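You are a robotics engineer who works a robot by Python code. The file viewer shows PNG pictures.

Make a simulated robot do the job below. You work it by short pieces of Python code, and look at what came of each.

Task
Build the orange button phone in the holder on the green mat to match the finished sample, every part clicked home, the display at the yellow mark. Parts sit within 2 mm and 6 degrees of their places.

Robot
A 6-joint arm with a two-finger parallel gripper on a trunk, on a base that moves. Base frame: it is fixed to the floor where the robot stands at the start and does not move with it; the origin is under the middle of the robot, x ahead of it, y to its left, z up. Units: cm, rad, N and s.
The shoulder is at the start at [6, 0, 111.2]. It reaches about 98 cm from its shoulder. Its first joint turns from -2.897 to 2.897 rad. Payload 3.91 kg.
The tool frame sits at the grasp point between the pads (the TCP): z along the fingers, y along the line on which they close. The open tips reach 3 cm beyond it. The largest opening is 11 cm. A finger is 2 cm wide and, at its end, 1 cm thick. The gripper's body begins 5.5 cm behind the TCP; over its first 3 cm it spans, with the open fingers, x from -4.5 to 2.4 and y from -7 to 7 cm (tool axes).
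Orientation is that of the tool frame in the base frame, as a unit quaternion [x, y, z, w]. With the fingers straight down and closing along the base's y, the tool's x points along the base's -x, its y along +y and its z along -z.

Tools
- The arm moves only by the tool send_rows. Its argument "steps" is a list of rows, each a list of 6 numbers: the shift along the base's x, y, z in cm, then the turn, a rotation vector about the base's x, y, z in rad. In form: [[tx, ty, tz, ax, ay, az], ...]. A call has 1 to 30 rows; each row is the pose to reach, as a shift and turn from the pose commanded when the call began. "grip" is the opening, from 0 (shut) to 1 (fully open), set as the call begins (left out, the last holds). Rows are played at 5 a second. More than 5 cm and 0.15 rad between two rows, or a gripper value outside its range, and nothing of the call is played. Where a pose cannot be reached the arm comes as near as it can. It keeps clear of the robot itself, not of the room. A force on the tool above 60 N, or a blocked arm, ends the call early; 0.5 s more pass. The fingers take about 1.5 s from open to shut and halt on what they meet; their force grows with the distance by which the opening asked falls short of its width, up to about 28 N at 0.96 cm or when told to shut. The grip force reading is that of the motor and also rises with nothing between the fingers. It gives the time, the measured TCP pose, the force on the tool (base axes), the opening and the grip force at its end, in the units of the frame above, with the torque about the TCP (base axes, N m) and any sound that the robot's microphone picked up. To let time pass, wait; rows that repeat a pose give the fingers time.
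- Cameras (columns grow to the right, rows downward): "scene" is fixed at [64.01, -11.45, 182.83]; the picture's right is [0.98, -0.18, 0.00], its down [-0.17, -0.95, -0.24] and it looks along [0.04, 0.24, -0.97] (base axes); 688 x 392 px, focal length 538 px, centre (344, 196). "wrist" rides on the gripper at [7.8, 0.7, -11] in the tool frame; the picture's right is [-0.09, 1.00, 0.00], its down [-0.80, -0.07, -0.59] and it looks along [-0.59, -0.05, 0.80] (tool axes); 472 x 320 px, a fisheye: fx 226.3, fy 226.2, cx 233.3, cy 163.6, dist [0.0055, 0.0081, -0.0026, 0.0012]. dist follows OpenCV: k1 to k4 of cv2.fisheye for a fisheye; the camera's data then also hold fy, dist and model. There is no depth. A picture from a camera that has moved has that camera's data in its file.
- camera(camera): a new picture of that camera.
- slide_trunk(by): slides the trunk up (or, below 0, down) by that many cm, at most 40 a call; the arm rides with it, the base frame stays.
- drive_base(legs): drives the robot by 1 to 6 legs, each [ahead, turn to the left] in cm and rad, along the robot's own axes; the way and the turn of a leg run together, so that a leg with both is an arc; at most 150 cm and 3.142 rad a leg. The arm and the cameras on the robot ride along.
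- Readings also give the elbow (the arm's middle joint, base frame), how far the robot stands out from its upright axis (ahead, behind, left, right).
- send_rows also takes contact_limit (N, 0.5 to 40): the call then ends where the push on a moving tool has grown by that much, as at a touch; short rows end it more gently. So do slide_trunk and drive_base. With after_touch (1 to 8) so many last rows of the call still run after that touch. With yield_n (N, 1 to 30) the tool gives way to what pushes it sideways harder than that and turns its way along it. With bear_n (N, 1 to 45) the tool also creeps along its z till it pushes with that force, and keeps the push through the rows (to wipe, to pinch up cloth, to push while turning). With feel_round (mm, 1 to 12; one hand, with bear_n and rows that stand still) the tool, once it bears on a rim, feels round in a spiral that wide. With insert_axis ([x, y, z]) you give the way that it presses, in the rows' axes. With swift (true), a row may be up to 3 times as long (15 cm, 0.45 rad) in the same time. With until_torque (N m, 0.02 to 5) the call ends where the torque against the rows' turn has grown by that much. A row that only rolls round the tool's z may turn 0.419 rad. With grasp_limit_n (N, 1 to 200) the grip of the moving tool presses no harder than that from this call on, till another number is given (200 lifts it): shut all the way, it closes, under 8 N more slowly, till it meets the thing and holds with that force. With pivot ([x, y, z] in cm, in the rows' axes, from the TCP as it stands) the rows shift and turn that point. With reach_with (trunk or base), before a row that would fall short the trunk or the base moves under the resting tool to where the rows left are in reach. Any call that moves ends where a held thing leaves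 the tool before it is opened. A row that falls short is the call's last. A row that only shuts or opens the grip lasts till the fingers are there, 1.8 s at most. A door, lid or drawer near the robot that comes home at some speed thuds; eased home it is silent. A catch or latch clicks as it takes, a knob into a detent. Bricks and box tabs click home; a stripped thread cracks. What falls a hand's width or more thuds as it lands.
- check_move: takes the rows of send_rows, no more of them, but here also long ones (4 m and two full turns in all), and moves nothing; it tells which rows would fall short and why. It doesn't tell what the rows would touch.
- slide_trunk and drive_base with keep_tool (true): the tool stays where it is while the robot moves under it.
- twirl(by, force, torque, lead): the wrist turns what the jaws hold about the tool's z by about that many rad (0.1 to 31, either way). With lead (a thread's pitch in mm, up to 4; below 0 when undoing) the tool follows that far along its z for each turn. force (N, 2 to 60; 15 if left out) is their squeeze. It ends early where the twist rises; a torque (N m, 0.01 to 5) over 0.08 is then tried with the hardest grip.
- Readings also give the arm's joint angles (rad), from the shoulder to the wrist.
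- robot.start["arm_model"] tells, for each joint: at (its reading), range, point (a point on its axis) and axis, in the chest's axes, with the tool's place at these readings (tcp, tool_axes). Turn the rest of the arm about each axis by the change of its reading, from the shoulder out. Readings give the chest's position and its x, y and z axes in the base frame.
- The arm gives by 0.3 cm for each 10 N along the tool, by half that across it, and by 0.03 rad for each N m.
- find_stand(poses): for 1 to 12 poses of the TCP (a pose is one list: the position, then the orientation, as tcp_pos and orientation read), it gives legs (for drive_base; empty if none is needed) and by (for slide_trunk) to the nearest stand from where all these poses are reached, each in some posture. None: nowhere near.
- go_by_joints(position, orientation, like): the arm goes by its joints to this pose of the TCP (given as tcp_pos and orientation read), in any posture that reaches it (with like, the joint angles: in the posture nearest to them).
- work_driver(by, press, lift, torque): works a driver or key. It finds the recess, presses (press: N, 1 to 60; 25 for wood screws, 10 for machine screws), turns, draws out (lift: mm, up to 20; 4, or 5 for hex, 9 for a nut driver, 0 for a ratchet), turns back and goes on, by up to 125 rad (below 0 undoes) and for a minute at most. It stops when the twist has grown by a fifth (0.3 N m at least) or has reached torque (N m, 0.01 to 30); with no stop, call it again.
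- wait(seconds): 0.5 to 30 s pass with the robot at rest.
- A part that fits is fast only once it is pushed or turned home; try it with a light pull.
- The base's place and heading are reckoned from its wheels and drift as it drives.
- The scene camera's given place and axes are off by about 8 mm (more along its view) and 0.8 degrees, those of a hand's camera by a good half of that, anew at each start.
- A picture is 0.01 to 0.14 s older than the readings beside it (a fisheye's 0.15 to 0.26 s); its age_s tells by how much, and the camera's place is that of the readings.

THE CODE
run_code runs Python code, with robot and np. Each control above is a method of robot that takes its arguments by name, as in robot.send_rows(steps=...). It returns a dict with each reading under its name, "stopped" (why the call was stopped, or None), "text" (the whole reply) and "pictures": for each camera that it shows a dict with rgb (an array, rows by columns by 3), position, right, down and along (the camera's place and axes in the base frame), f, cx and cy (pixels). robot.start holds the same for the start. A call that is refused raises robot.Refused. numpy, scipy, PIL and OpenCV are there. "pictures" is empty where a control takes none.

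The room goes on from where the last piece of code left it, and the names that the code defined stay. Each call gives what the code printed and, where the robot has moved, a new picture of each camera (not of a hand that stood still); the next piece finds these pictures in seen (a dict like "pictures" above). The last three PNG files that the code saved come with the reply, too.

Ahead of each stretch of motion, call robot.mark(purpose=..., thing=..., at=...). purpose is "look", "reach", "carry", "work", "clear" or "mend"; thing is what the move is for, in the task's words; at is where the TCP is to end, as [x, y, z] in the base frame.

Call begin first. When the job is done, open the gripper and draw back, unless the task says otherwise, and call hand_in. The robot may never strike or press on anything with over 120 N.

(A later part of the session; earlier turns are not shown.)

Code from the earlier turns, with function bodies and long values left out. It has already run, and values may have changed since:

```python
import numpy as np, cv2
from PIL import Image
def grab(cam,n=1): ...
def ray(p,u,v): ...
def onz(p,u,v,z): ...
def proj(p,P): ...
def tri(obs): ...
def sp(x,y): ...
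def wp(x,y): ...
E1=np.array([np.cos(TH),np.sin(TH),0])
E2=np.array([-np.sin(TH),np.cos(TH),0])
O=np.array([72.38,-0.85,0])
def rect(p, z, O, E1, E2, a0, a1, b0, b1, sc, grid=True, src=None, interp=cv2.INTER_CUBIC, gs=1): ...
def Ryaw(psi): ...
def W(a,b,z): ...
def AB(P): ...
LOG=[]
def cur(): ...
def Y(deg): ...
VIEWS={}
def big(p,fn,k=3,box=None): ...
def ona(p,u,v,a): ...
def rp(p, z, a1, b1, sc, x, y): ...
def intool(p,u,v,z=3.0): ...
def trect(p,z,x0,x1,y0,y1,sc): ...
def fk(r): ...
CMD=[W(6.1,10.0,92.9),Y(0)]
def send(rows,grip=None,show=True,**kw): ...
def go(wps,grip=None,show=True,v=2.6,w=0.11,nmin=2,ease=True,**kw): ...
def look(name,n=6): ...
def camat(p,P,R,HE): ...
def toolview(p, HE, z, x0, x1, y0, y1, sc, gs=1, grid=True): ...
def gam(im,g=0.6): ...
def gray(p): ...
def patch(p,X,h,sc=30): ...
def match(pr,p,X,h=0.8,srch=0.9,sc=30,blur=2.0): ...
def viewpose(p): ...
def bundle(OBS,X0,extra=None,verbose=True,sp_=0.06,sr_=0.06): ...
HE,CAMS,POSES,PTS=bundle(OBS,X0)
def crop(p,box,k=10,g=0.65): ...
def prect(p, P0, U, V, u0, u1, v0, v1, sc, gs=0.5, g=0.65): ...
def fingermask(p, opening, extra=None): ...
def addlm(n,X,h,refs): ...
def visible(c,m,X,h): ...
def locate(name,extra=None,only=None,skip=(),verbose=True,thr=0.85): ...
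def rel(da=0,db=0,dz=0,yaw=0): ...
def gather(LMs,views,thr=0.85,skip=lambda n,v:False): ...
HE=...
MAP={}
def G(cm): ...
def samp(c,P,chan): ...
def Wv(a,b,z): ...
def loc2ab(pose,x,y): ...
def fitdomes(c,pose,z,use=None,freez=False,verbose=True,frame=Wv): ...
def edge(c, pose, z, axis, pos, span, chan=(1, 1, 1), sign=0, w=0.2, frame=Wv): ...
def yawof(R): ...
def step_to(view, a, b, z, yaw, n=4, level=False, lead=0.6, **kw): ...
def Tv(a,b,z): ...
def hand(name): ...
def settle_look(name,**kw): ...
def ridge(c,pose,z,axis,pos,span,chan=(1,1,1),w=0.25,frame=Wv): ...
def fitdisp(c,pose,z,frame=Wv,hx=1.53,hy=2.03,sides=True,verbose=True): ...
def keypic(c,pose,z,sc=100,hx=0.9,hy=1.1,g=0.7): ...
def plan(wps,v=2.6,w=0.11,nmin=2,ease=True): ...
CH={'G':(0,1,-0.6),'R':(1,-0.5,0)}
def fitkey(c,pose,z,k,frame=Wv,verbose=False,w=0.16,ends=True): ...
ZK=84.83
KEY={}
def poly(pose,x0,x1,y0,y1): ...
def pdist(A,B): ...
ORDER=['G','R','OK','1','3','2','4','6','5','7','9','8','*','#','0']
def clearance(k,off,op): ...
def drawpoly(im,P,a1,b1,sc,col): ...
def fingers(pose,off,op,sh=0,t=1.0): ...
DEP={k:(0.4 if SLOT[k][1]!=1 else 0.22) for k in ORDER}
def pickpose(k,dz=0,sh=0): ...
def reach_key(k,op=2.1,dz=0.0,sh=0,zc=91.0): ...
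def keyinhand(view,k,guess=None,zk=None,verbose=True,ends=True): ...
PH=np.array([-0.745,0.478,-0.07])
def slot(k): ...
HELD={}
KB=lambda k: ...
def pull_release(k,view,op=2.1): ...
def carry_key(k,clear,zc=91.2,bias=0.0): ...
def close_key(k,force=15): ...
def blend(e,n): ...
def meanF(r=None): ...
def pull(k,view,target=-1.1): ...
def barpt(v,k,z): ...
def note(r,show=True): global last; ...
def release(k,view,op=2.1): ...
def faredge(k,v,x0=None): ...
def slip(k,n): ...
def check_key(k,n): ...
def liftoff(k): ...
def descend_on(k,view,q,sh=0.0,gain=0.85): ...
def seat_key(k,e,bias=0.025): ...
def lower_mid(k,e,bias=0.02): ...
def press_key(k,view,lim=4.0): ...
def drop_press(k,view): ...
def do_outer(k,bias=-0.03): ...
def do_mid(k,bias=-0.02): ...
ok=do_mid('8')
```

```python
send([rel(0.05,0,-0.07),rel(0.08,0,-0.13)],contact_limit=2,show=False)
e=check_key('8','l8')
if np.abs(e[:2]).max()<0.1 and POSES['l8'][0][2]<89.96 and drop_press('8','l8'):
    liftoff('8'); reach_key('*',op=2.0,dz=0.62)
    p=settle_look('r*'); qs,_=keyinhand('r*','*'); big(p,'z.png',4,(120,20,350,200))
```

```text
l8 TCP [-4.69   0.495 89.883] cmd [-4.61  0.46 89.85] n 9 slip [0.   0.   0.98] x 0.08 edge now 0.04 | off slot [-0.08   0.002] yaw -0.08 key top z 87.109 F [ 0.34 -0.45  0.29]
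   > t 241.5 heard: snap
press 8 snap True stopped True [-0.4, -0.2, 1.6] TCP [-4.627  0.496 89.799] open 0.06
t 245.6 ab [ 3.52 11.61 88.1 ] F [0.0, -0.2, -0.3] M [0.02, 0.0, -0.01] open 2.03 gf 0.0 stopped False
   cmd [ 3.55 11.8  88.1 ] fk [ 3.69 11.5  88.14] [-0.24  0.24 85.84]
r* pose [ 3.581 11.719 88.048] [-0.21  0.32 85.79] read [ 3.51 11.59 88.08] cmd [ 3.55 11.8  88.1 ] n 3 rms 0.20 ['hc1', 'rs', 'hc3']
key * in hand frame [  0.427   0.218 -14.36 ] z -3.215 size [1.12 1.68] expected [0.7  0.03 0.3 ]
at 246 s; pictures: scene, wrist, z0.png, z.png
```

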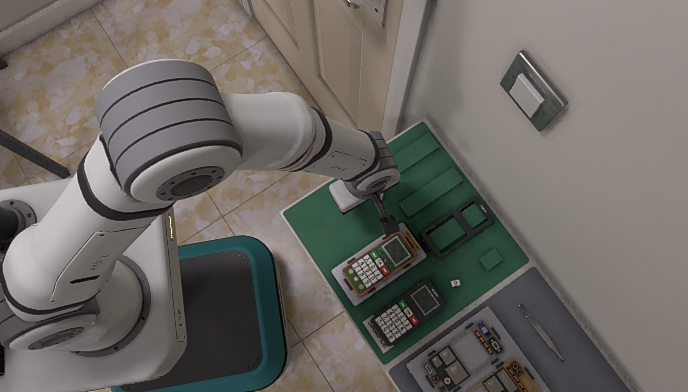

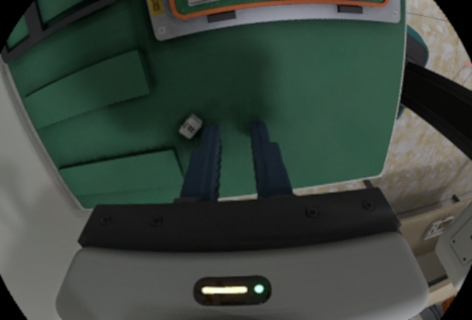

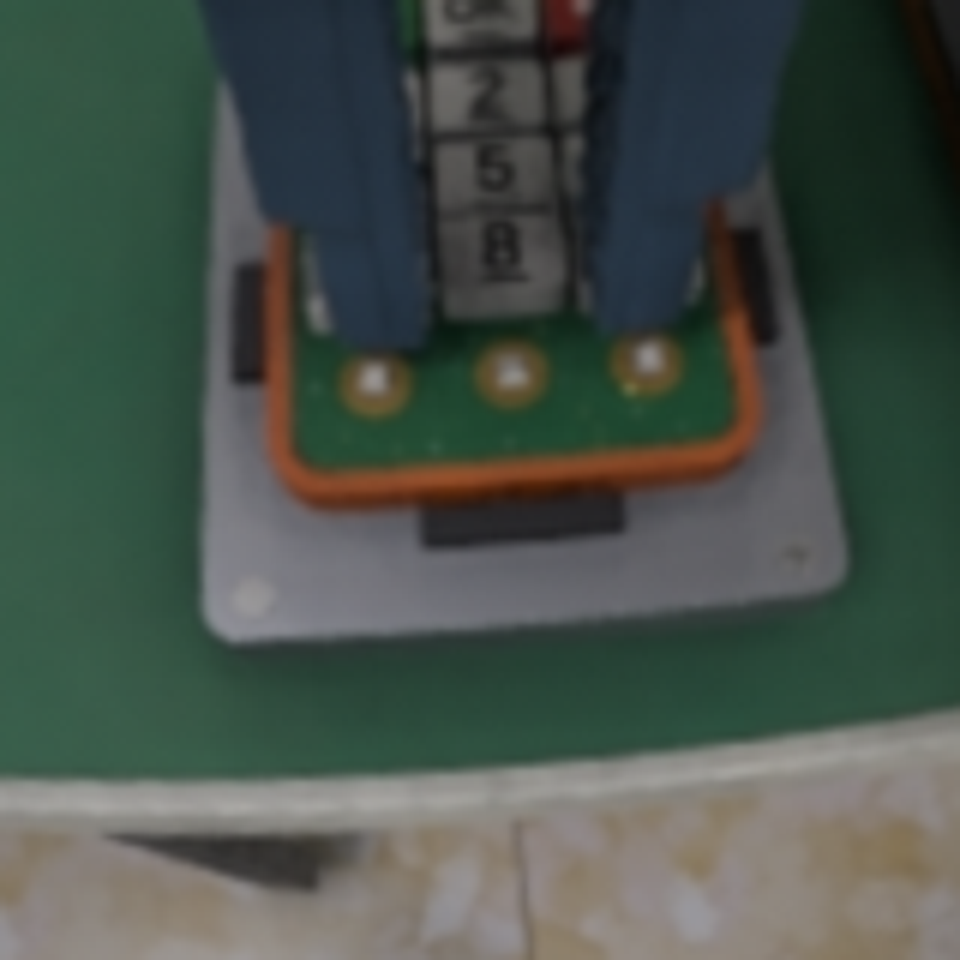

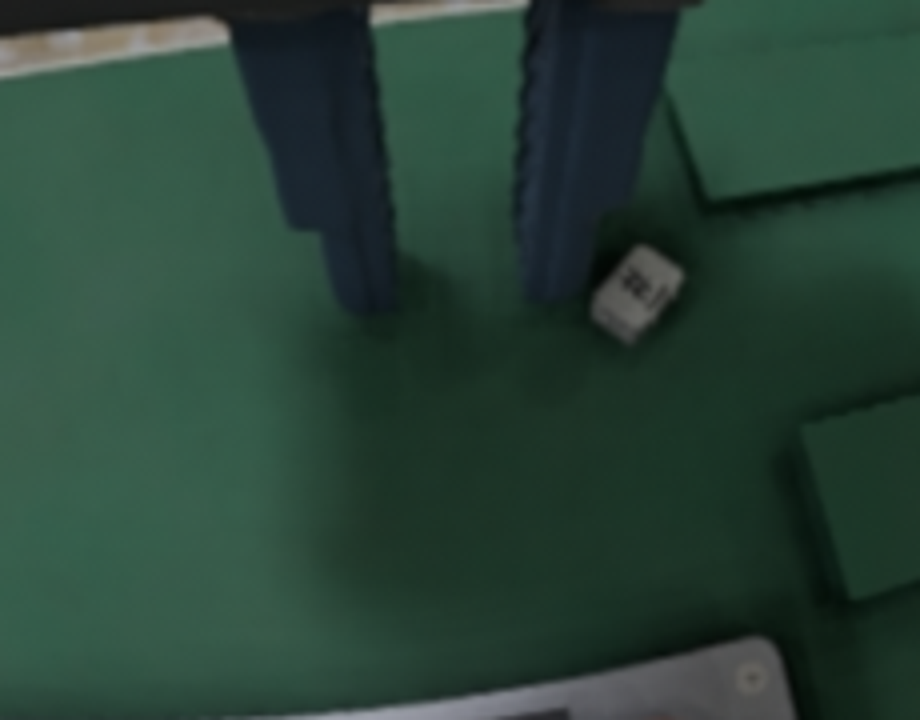

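```python
def from_big(v,x,y,z=84.85,k=3,box=(0,0,472,320)): return AB(onz(CAMS[v],box[2]-(x+.5)/k-.5,box[3]-(y+.5)/k-.5,z))
print('v25',from_big('v25',830,648))
print('rR',from_big('rR',472,58,k=4,box=(120,20,350,200)),'r8',from_big('r8',40,270,k=4,box=(120,20,350,200)))
ims=[gam(rect(CAMS[v],84.85,O,E1,E2,-1,9,10,19,40)) for v in('v24','v25','gG','r9')]
ims2=[gam(rect(CAMS[v],84.85,O,E1,E2,-1,9,10,19,40)) for v in('hG','rR','r4','r8')]
Image.fromarray(np.vstack([np.hstack(ims),np.hstack(ims2)])).save('z.png')
for r in LOG:
    if 54<r['time_s']<60: print(r['time_s'],np.round(AB(r['tcp_pos']),2),r['wrist_force'],r['opening'])
```

```text
v25 [ 1.17037579 16.38190338 84.85      ]
rR [ 1.09986225 16.26289521 84.85      ] r8 [ 1.22089033 16.19420928 84.85      ]
54.3 [ 2.89  0.35 89.16] [2.5, -2.9, -1.6] 4.12
54.9 [ 3.04  0.43 89.28] [0.5, -0.5, 0.1] 4.71
55.7 [ 2.98  0.52 90.23] [0.1, -0.2, 0.5] 4.71
58.2 [ 4.72 15.44 88.  ] [-0.6, 0.0, -0.1] 2.13
58.7 [ 4.72 15.43 88.01] [-0.4, 0.2, 0.3] 2.13
59.6 [ 4.66 15.4  87.58] [-0.6, 0.3, 0.4] 2.13
at 246 s; pictures: z.png
```

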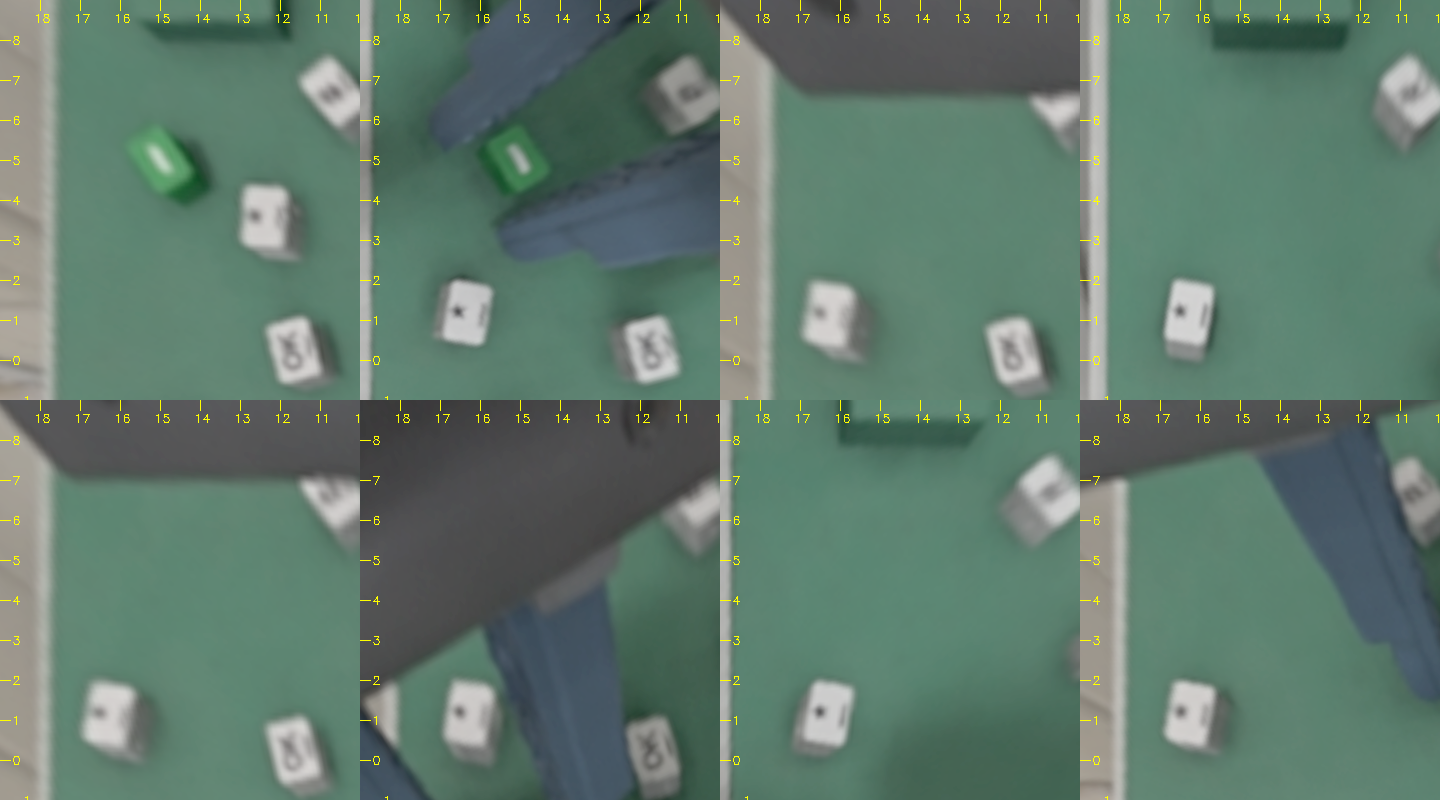

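```python
MAP.pop('k*',None)
res=[fitkey(CAMS[v],(1.2,16.3,82),ZK,'*',verbose=True)[0] for v in('v25','r9','r4','r8','h8')]
KEY['*']=np.median(res,0); print(KEY['*'])
for k in '#0':
    for v in('r*','r8','r5','r6'):
        if visible(CAMS[v],CAMS[v]['mask'],(*KEY[k][:2],ZK),0.6): print(v,end=' '); fitkey(CAMS[v],KEY[k],ZK,k,verbose=True)
a,b,z,y=pickpose('*'); robot.mark(purpose='reach',thing='key *',at=W(a,b,z).tolist())
go([(W(2.9,12.9,88.7),Y(85)),(W(a+0.15,b-0.3,88.6),Y(y)),(W(a,b,88.1),Y(y)),(W(a,b,z),Y(y))],v=1.5,grip=G(2.4))
p=settle_look('r*'); qs,_=keyinhand('r*','*'); big(p,'z.png',4,(120,20,350,200))
```

```text
key * [ 1.18 16.3  79.87] size [1.04 1.51]
key * [ 1.2  16.27 80.45] size [1.04 1.5 ]
key * [ 1.17 16.28 80.05] size [1.04 1.5 ]
key * [ 1.17 16.27 79.85] size [1.05 1.51]
key * [ 1.13 16.3  79.85] size [1.09 1.51]
[ 1.17293053 16.27606878 79.86552367]
r8 key 0 [  8.62 -10.11  69.9 ] size [1.06 1.52]
r6 key 0 [  8.67 -10.11  68.92] size [1.03 1.51]
t 247.6 ab [ 1.05 15.42 87.3 ] F [-0.2, 0.0, 1.0] M [-0.02, 0.02, 0.02] open 2.42 gf 0.1 stopped False
   cmd [ 1.07 15.69 87.48] fk [ 0.98 15.3  87.38] [-0.3   0.29 80.  ]
r* pose [ 0.984 15.603 87.397] [-0.33  0.24 80.12] read [ 0.97 15.41 87.39] cmd [ 1.07 15.69 87.48] n 1 rms 0.04 ['k#']
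key * in hand frame [ 0.736 -0.088 -0.53 ] z -2.562 size [1.04 1.49] expected [ 0.71 -0.07 -0.26]
at 248 s; pictures: scene, wrist, z.png
```

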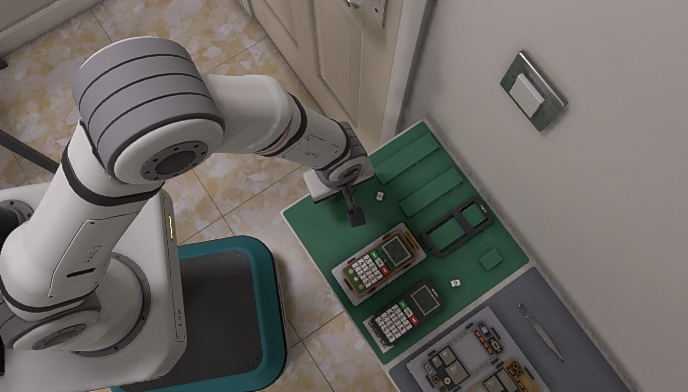

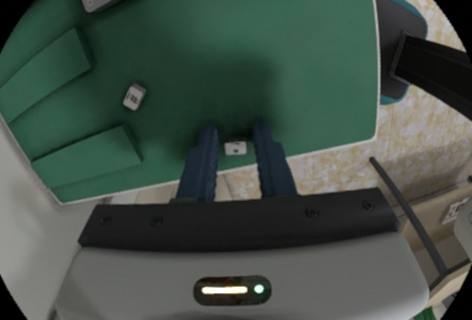

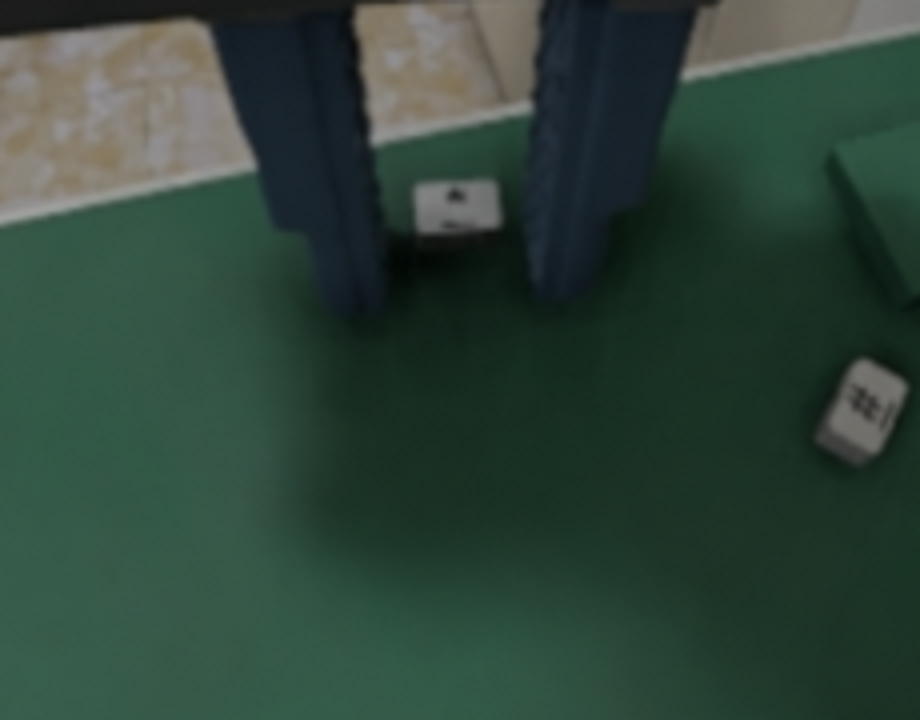

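```python
descend=np.radians(80); CMD[0]=POSES['r*'][0].copy()
send([rel(0.1*np.cos(descend)+0.06,0.1*np.sin(descend),0.08)],show=False)
ok=do_outer('*')
if ok and release('*','p*',op=2.0):
    print(robot.check_move(steps=plan([(W(*pickpose('#')[:3]),Y(130))],v=5,w=1).tolist())['text'][:300])
    reach_key('#',op=2.0,dz=0.62)
    p=settle_look('r#'); qh,_=keyinhand('r#','#'); big(p,'z.png',4,(120,20,350,200))
```

```text
gripped * TCP [ 1.16 15.75 87.49] n 1 width 1.45 gf 8.9 x in hand 0.578 (map 0.524) depth 0.340
t 253.6 ab [-6.46  2.04 90.01] F [0.1, -0.1, 0.6] M [-0.03, 0.02, 0.04] open 1.45 gf 8.6 stopped False
   cmd [-6.35  2.08 90.14] fk [-6.37  1.97 90.12] [ 0.06  0.08 -0.08]
h* TCP [-6.367  2.19  90.148] cmd [-6.35  2.08 90.14] n 8 slip [0.   0.   0.78] x 0.58 edge now 0.56 | off slot [-0.047  0.109] yaw -0.01 key top z 87.488 F [-0.56  0.09  0.01]
   > t 256.4 a touch in row 7; it went on from row 9
   > t 256.4 heard: snap
seat * snap True stopped False [-3.0, 0.2, 1.3]
p* TCP [-6.283  2.085 89.285] cmd [-6.33  1.97 88.99] n 8 slip [0.   0.   0.83] x 0.58 edge now 0.56 | off slot [0.031 0.005] yaw 0.13 key top z 86.624 F [-3.14  0.46  0.64]
every row is in reach
t 263.1 ab [ 7.13 10.   87.93] F [0.1, 0.7, -0.4] M [0.0, 0.02, -0.01] open 2.02 gf 0.1 stopped False
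   cmd [ 7.1  10.21 88.1 ] fk [ 7.18  9.88 88.03] [-1.0000e-01  3.2000e-01  1.2973e+02]
r# pose [ 7.092 10.113 88.09 ] [ -0.14   0.34 129.73] read [ 7.14  9.88 88.05] cmd [ 7.1  10.21 88.1 ] n 3 rms 0.21 ['rs', 'lab3', 'hc3']
key # in hand frame [ 0.72  -0.101  0.666] z -3.258 size [1.03 1.49] expected [ 0.68 -0.08  0.12]
at 264 s; pictures: scene, wrist, w.png, z.png
```

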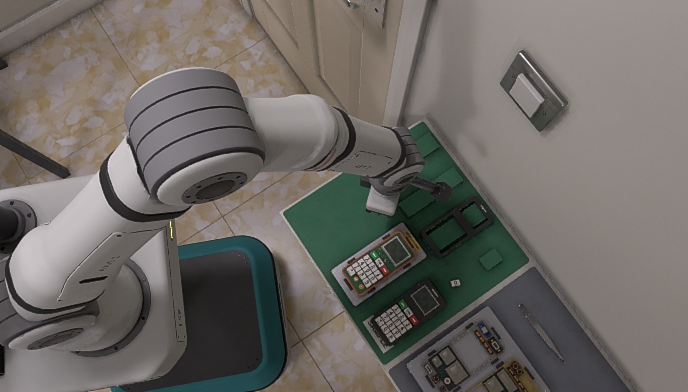

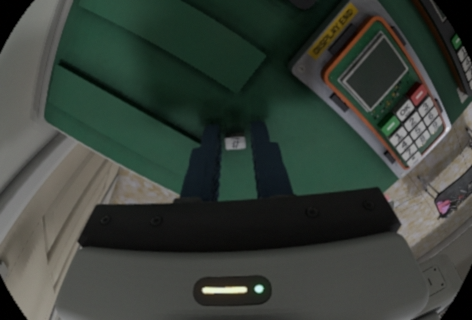

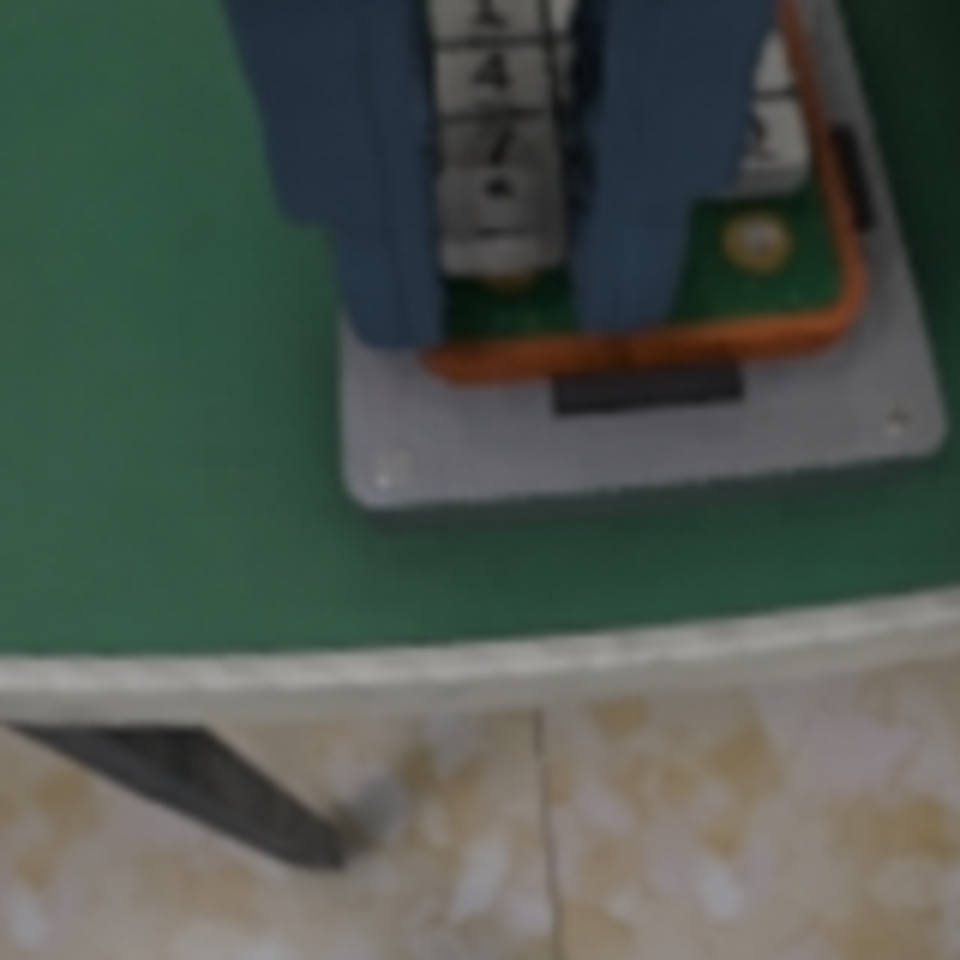

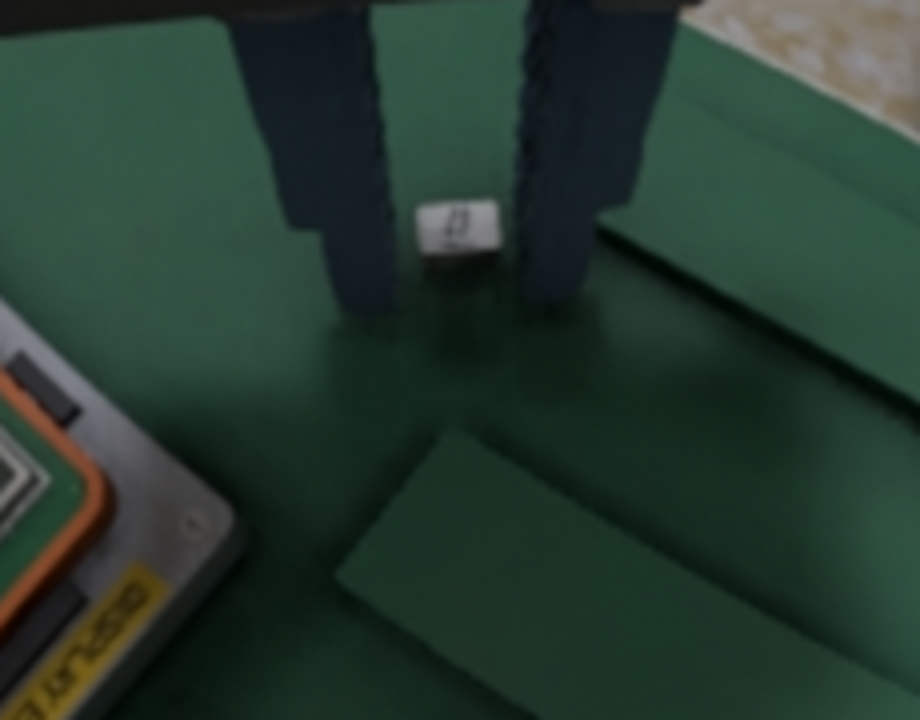

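```python
DEP['#']=0.3
descend_on('#','r#',qh,sh=0.03,gain=0.7)
ok=do_outer('#')
if ok and release('#','p#',op=2.1):
    reach_key('0',op=2.2,zc=91.2)
    p=settle_look('r0'); keyinhand('r0','0'); big(p,'z.png',4,(120,20,350,200))
```

```text
gripped # TCP [ 7.04 10.24 87.5 ] n 4 width 1.42 gf 8.0 x in hand 0.604 (map 0.540) depth 0.325
t 271.3 ab [-6.38 -1.17 90.06] F [0.9, 0.4, -0.1] M [0.02, 0.0, 0.02] open 1.42 gf 8.6 stopped False
   cmd [-6.38 -1.12 90.15] fk [-6.35 -1.29 90.12] [0.19 0.3  0.17]
h# TCP [-6.303 -1.138 90.169] cmd [-6.38 -1.12 90.15] n 7 slip [0.02 0.   0.73] x 0.60 edge now 0.57 | off slot [ 0.041 -0.01 ] yaw 0.26 key top z 87.493 F [ 0.29 -0.1   0.48]
   > t 274.2 a touch in row 8; it went on from row 9
seat # snap False stopped False [2.7, 1.8, 1.8]
p# TCP [-6.418 -1.137 89.42 ] cmd [-6.45 -1.11 89.  ] n 7 slip [0.  0.  0.8] x 0.60 edge now 0.59 | off slot [-0.066 -0.009] yaw 0.28 key top z 86.745 F [2.13 0.67 1.02]
at 275 s; pictures: scene, wrist, w.png
```

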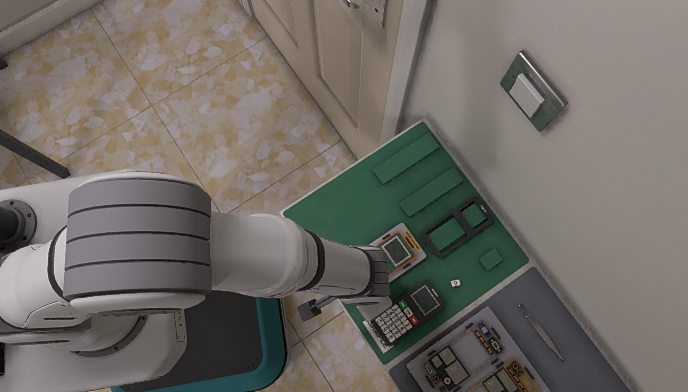

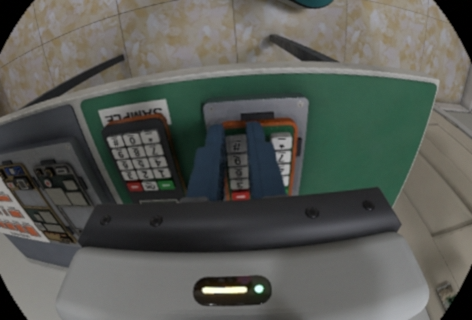

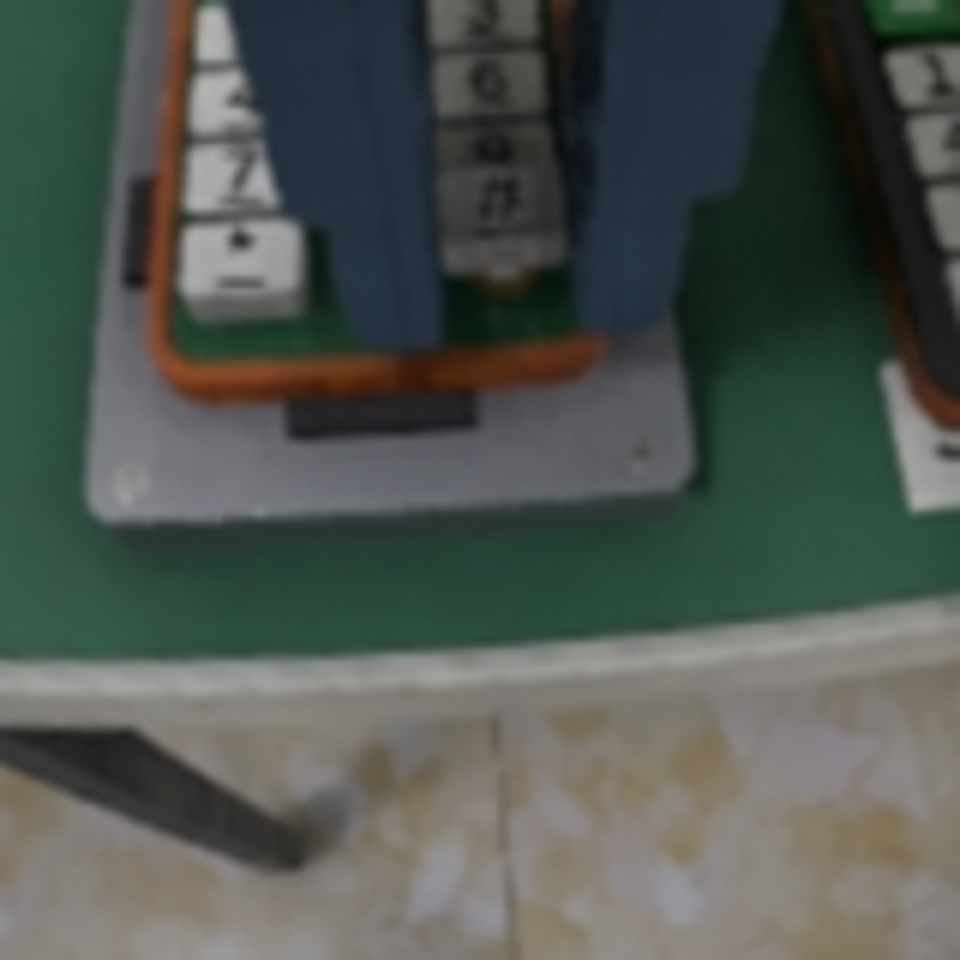

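```python
r=send([rel(0.05,0,0),rel(0.08,0,-0.06),rel(0.08,0,-0.13),rel(0.08,0,-0.2),rel(0.08,0,-0.2)],show=True)
snap='heard: snap' in r['text']
e=check_key('#','p#')
if snap and release('#','p#',op=2.1):
    reach_key('0',op=2.2,zc=91.2)
    p=settle_look('r0'); keyinhand('r0','0'); big(p,'z.png',4,(120,20,350,200))
```

```text
t 275.7 ab [-6.38 -1.12 89.23] F [2.0, -1.3, 2.8] M [0.08, -0.04, 0.04] open 1.43 gf 8.2 stopped False
   > t 275.7 heard: snap
   cmd [-6.37 -1.11 88.8 ] fk [-6.35 -1.26 89.23] [0.27 0.17 0.3 ]
p# TCP [-6.324 -1.123 89.277] cmd [-6.37 -1.11 88.8 ] n 7 slip [ 0.02 -0.02  0.8 ] x 0.60 edge now 0.60 | off slot [0.026 0.01 ] yaw 0.39 key top z 86.602 F [ 1.82 -0.68  3.19]
t 280.2 ab [  8.71 -10.16  87.52] F [-0.4, 1.1, -1.2] M [0.01, 0.02, 0.02] open 2.14 gf 0.0 stopped False
   cmd [  8.66 -10.12  87.66] fk [  8.85 -10.23  87.69] [-6.00e-02  2.60e-01  6.86e+01]
r0 pose [  8.78  -10.046  87.652] [3.000e-02 2.700e-01 6.856e+01] read [  8.73 -10.17  87.67] cmd [  8.66 -10.12  87.66] n 8 rms 0.38 ['s1', 's3', 's7', 's9', 'sOK', 'sd1', 'sd2', 'sd3']
key 0 in hand frame [-0.113  0.068  0.131] z -2.823 size [1.02 1.48] expected [-0.11  0.08 -0.02]
at 281 s; pictures: scene, wrist, z.png
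```

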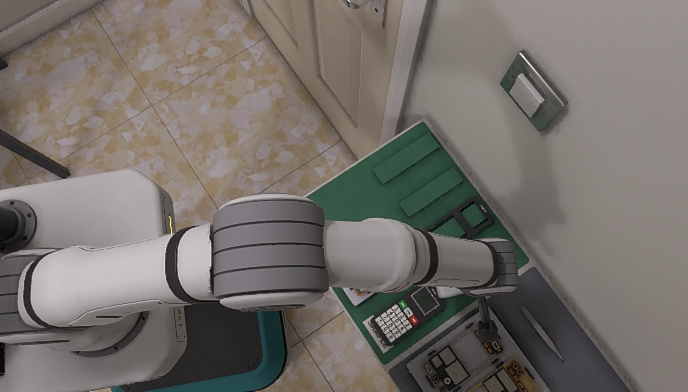

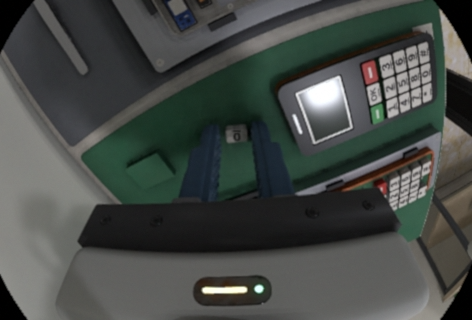

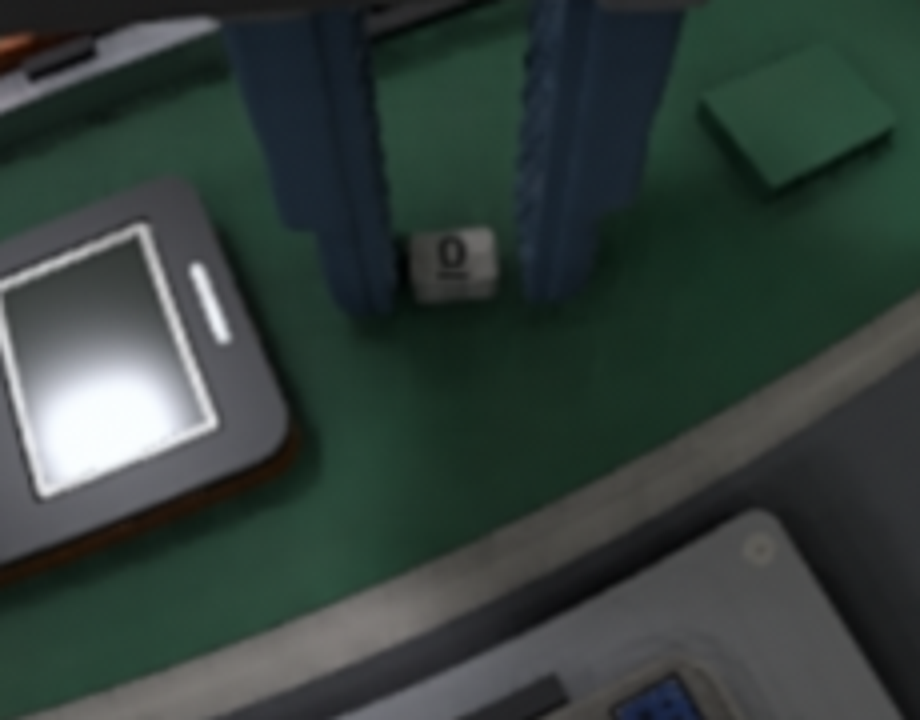

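```python
ok=do_mid('0',bias=0.0); print(ok)
if ok: ok=drop_press('0','l0')
if ok:
    liftoff('0')
    robot.mark(purpose='reach',thing='front cover',at=W(15.05,-2.1,88.0).tolist())
    go([(W(-3.5,0.3,91.0),Y(0)),(W(1.2,-0.1,91.0),Y(0))],grip=G(7.2),v=2.0,show=False)
    p=settle_look('pad'); big(p,'z.png',5,(60,0,320,200))
```

```text
gripped 0 TCP [ 8.72 -9.99 87.64] n 9 width 1.43 gf 7.9 x in hand -0.423 (map -0.140) depth 0.191
Traceback (most recent call last):
  File "code86", line 2, in <module>
    ok=do_mid('0',bias=0.0); print(ok)
  File "code76", line 3, in do_mid
    close_key(k,force=10); assert 3+HELD[k][1]>0.03; carry_key(k,0.85,bias=bias)
    ~~~~~~~~~^^^^^^^^^^^^
  File "code51", line 9, in close_key
    assert 1.3<last['opening']<1.56 and abs(x-d[0])<0.15
           ^^^^^^^^^^^^^^^^^^^^^^^^^^^^^^^^^^^^^^^^^^^^^
AssertionError
at 282 s; pictures: scene, wrist
```

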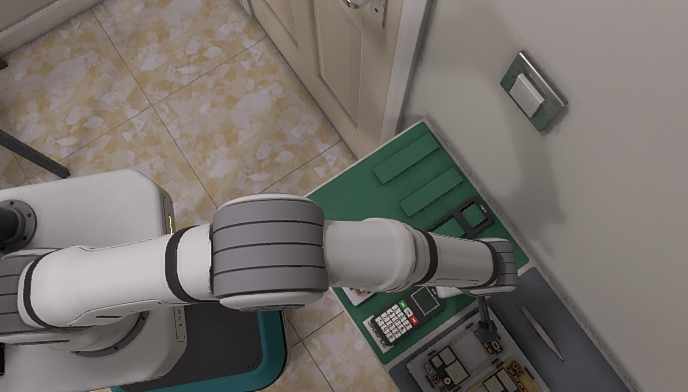

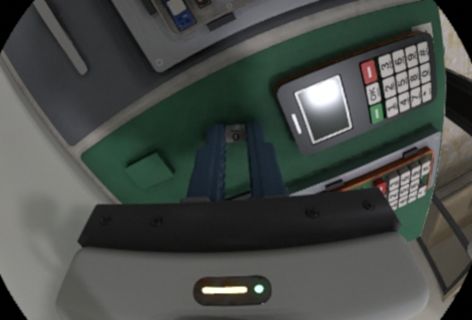

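```python
zt=HELD['0'][1]
Image.fromarray(np.hstack([gam(toolview(VIEWS[v],HE,-zt,-1.5,1.5,-1.5,1.5,150,gs=0.5),0.5) for v in('r0','g0')])).save('z.png')
CH['0']=(1,0,0.3); print([faredge('0',v,-0.13) for v in('r0','g0')])
```

```text
[np.float64(-0.14850000000000008), np.float64(-0.13200000000000012)]
at 282 s; pictures: z.png
```

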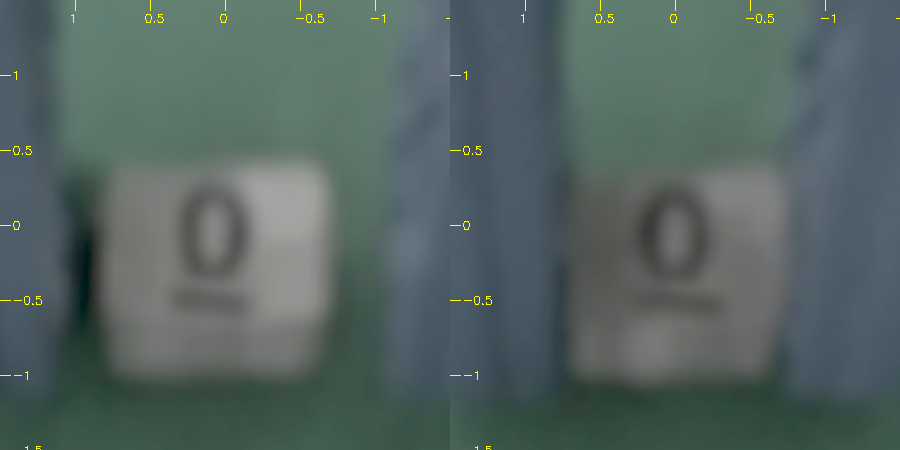

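```python
HELD['0'][0][0]=-0.135
carry_key('0',0.85,bias=0.0); e=check_key('0','h0'); ok=np.abs(e[:2]).max()<0.25
if ok:
    e=lower_mid('0',e,0.0); big(VIEWS['l0'],'w.png',6,(160,20,320,180))
    ok=np.abs(e[:2]).max()<0.1 and POSES['l0'][0][2]<89.96
if ok: ok=drop_press('0','l0')
if ok:
    liftoff('0')
    robot.mark(purpose='reach',thing='front cover',at=W(15.05,-2.1,88.0).tolist())
    go([(W(-3.5,0.3,91.0),Y(0)),(W(1.2,-0.1,91.0),Y(0))],grip=G(7.2),v=2.0,show=False)
    p=settle_look('pad'); big(p,'z.png',5,(60,0,320,200))
```

```text
t 285.0 ab [-5.5   0.37 90.35] F [0.1, -0.1, -0.1] M [-0.04, 0.01, 0.0] open 1.43 gf 8.2 stopped False
   cmd [-5.61  0.48 90.32] fk [-5.48  0.34 90.32] [-0.14  0.27  0.28]
h0 TCP [-5.516  0.516 90.255] cmd [-5.61  0.48 90.32] n 9 slip [0.   0.   0.97] x -0.14 edge now -0.18 | off slot [0.075 0.029] yaw 0.31 key top z 87.447 F [-0.01  0.28 -0.2 ]
lowered, stopped True
l0 TCP [-5.686  0.492 89.792] cmd [-5.72  0.37 89.75] n 9 slip [0.   0.   0.98] x -0.14 edge now -0.21 | off slot [-0.092  0.008] yaw -0.11 key top z 86.984 F [1.73 0.26 0.5 ]
   > t 292.6 heard: snap
press 0 snap True stopped True [0.4, -0.1, 1.8] TCP [-5.836  0.583 89.778] open 0.01
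pad pose [ 1.2450e+00 -8.1000e-02  9.0979e+01] [-0.34 -0.06 -0.19] read [ 1.23 -0.22 91.  ] cmd [ 1.2 -0.1 91. ] n 11 rms 0.14 ['SAM2', 'rs', 's1', 's3', 's7', 's9', 'sOK', 'sd2', 'sd3', 'sd4', 'hc3']
at 296 s; pictures: scene, wrist, w.png, z0.png, z.png
```

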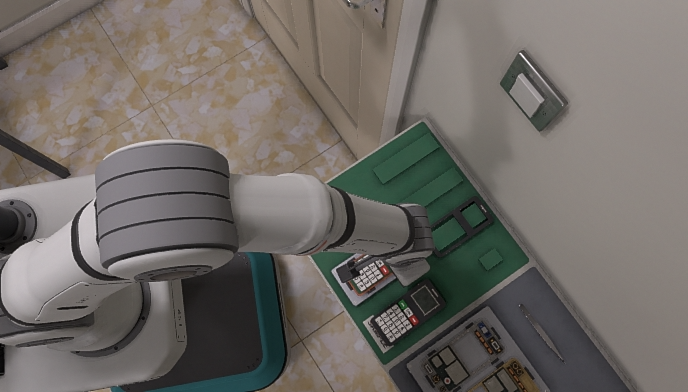

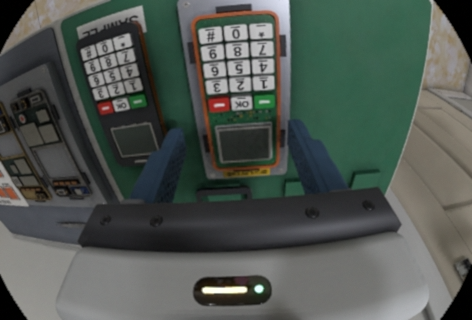

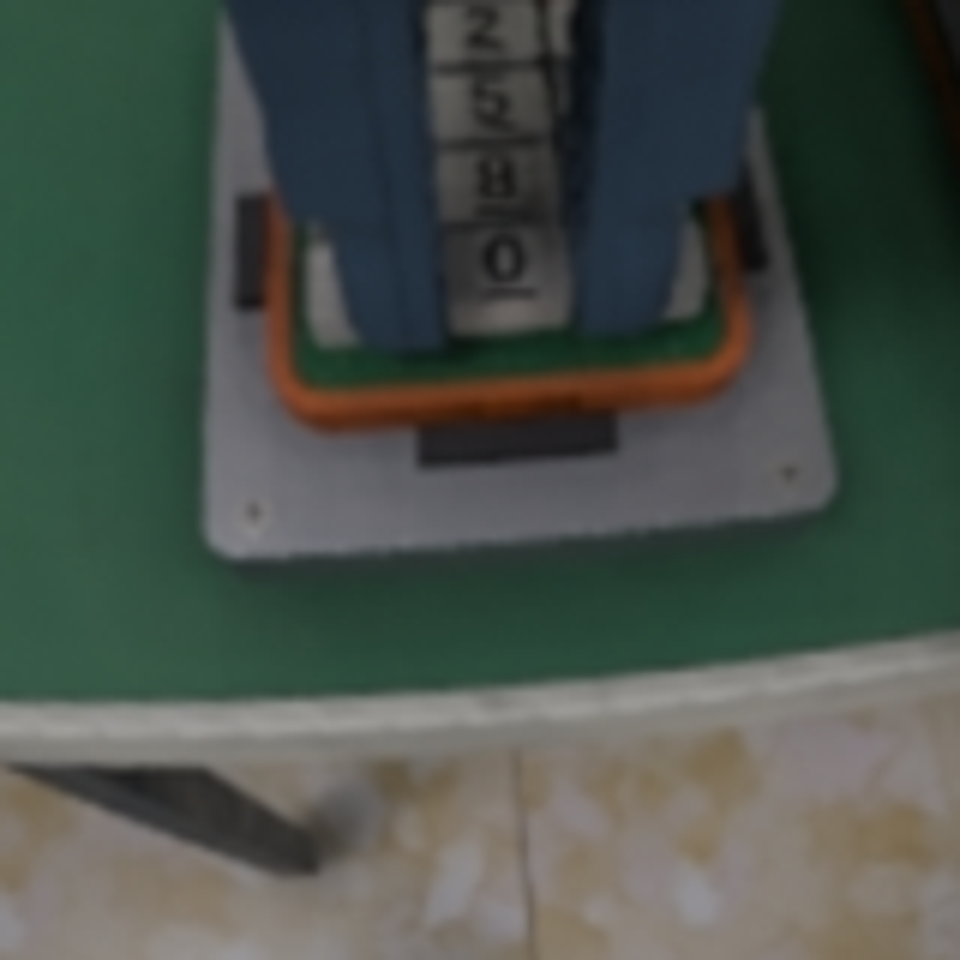

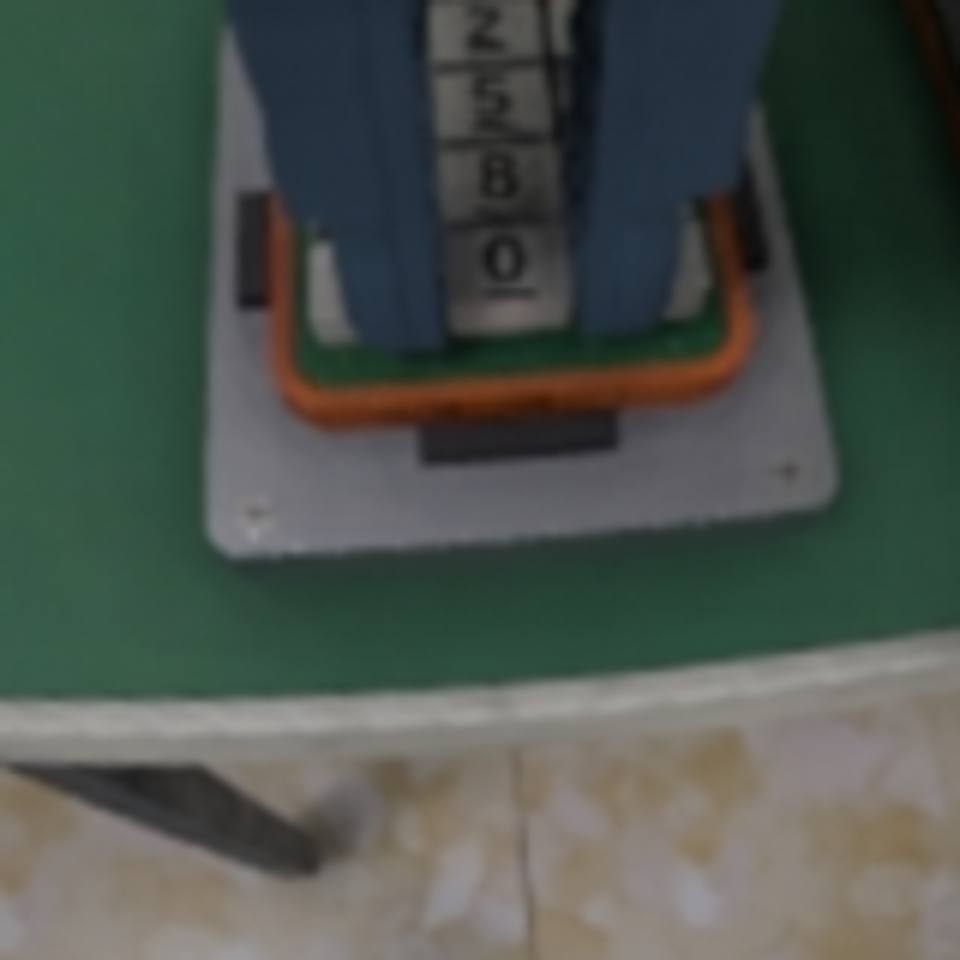

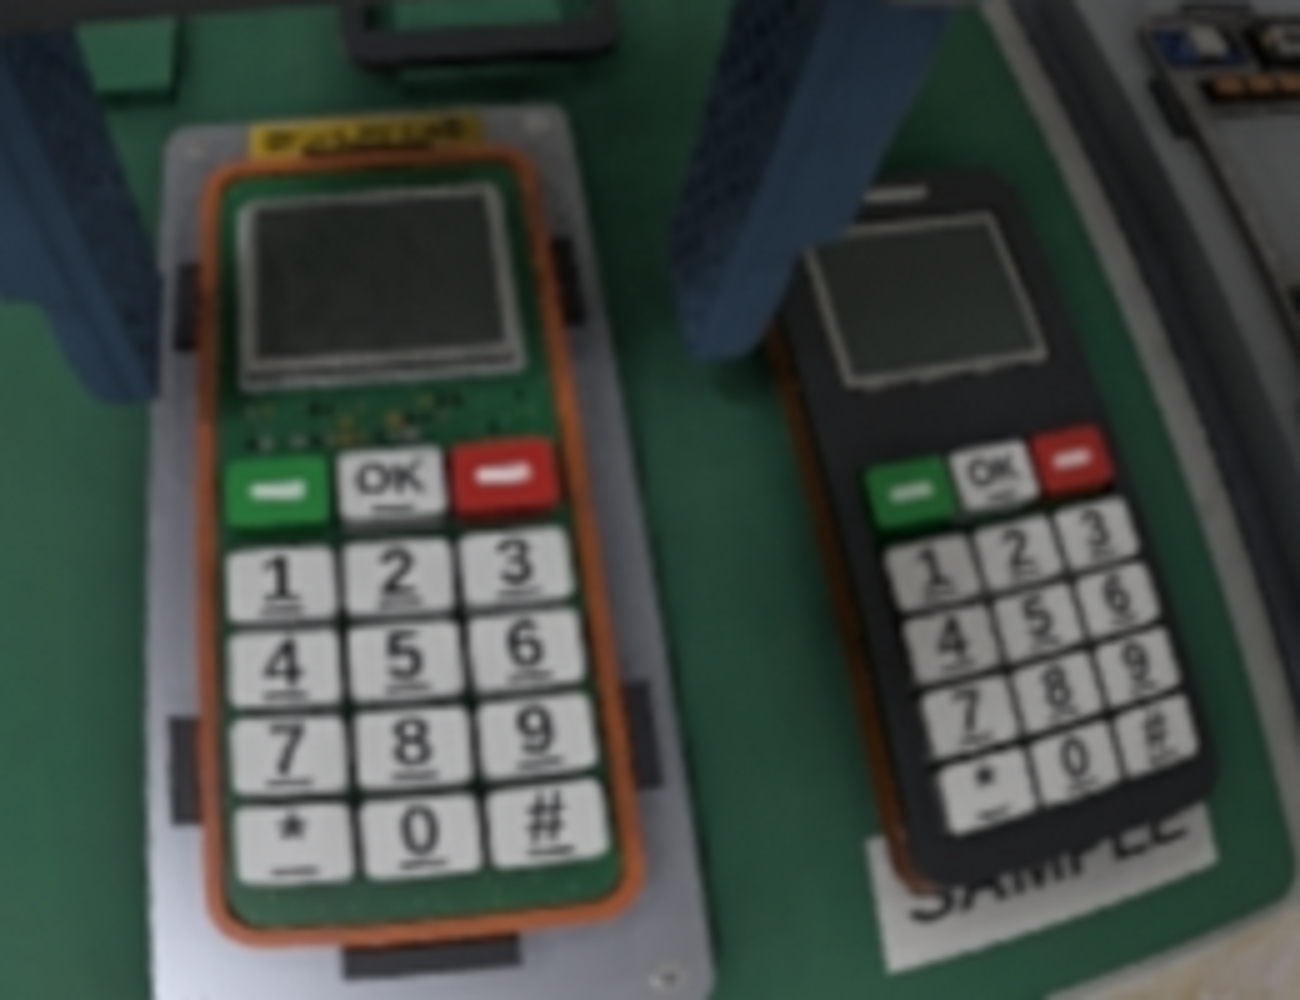

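```python
print([(r['time_s'],l[7:]) for r in LOG for l in r['text'].split('\n') if 'heard' in l])
c=CAMS['pad']
for zz in(86.72,86.78):
    print(zz,'keypad near',edge(c,PH,zz,0,-5.54,(-2.1,2.1),(1,0,1),1),'far',edge(c,PH,zz,0,0.54,(-0.5,0.5),(1,0,1),-1),'L',edge(c,PH,zz,1,2.36,(-5.3,-1.1),(0,0,1),-1),'R',edge(c,PH,zz,1,-2.36,(-5.3,-1.1),(0,0,1),1))
for k in ORDER: fitkey(c,(*slot(k),0),86.75,k,verbose=False,w=0.08); q,sz=fitkey(c,(*slot(k),0),86.75,k,w=0.08); print(k,np.round(q[:2]-slot(k),2),round(q[2],1),end=' | ')
for i,(x,y) in enumerate([(-2,0.8),(-2,-0.8),(-4.4,0.8),(-4.4,-0.8),(0,0)]): addlm('pk%d'%i,(*loc2ab(PH,x,y),86.75),0.9,['pad'])
go([(W(8,-1.2,91.0),Y(0)),(W(14.6,-2.05,90.0),Y(0)),(W(15.05,-2.1,89.0),Y(0))],v=2.0)
p=settle_look('f1'); big(p,'w.png')
Image.fromarray(gam(rect(CAMS['f1'],85.25,O,E1,E2,7.5,22.5,-7,3,70))).save('z.png')
```

```text
[(18.7, 'snap'), (39.2, 'snap'), (52.9, 'snap'), (66.7, 'snap'), (68.5, 'pop'), (78.4, 'snap'), (79.6, 'pop'), (82.5, 'snap'), (85.0, 'pop'), (88.6, 'snap'), (95.7, 'snap'), (116.9, 'snap'), (130.9, 'snap'), (140.7, 'snap'), (157.8, 'snap'), (170.0, 'snap'), (183.2, 'snap'), (201.5, 'snap'), (213.8, 'snap'), (226.0, 'snap'), (241.5, 'snap'), (256.4, 'snap'), (275.7, 'snap'), (292.6, 'snap')]
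86.72 keypad near -5.495 far 0.55 L 2.376 R -2.357
86.78 keypad near -5.496 far 0.525 L 2.367 R -2.348
G [0.01 0.04] 0.3 | R [ 0.   -0.01] 0.5 | OK [0.03 0.01] 0.2 | 1 [0.02 0.03] -0.1 | 3 [ 0.03 -0.01] 0.0 | 2 [0.02 0.01] -0.7 | 4 [0.02 0.04] -0.7 | 6 [ 0.01 -0.01] 0.4 | 5 [0.01 0.01] -0.4 | 7 [0.02 0.04] -0.5 | 9 [ 0.02 -0.01] 0.2 | 8 [0.01 0.01] -0.9 | * [0.03 0.03] 0.5 | # [ 0.02 -0.  ] 0.0 | 0 [0.02 0.02] 0.4 | t 297.9 ab [15.07 -2.24 88.97] F [-0.6, 0.7, -0.2] M [0.02, 0.01, 0.03] open 7.23 gf 0.1 stopped False
   cmd [15.05 -2.1  89.  ] fk [15.07 -2.29 89.06] [-0.28 -0.1  -0.26]
f1 pose [15.026 -2.126 89.101] [-0.29 -0.08 -0.29] read [15.07 -2.22 89.07] cmd [15.05 -2.1  89.  ] n 5 rms 0.56 ['fw1', 'fw2', 'rs', 'rs2', 'hc3']
at 298 s; pictures: scene, wrist, w.png, z.png
```

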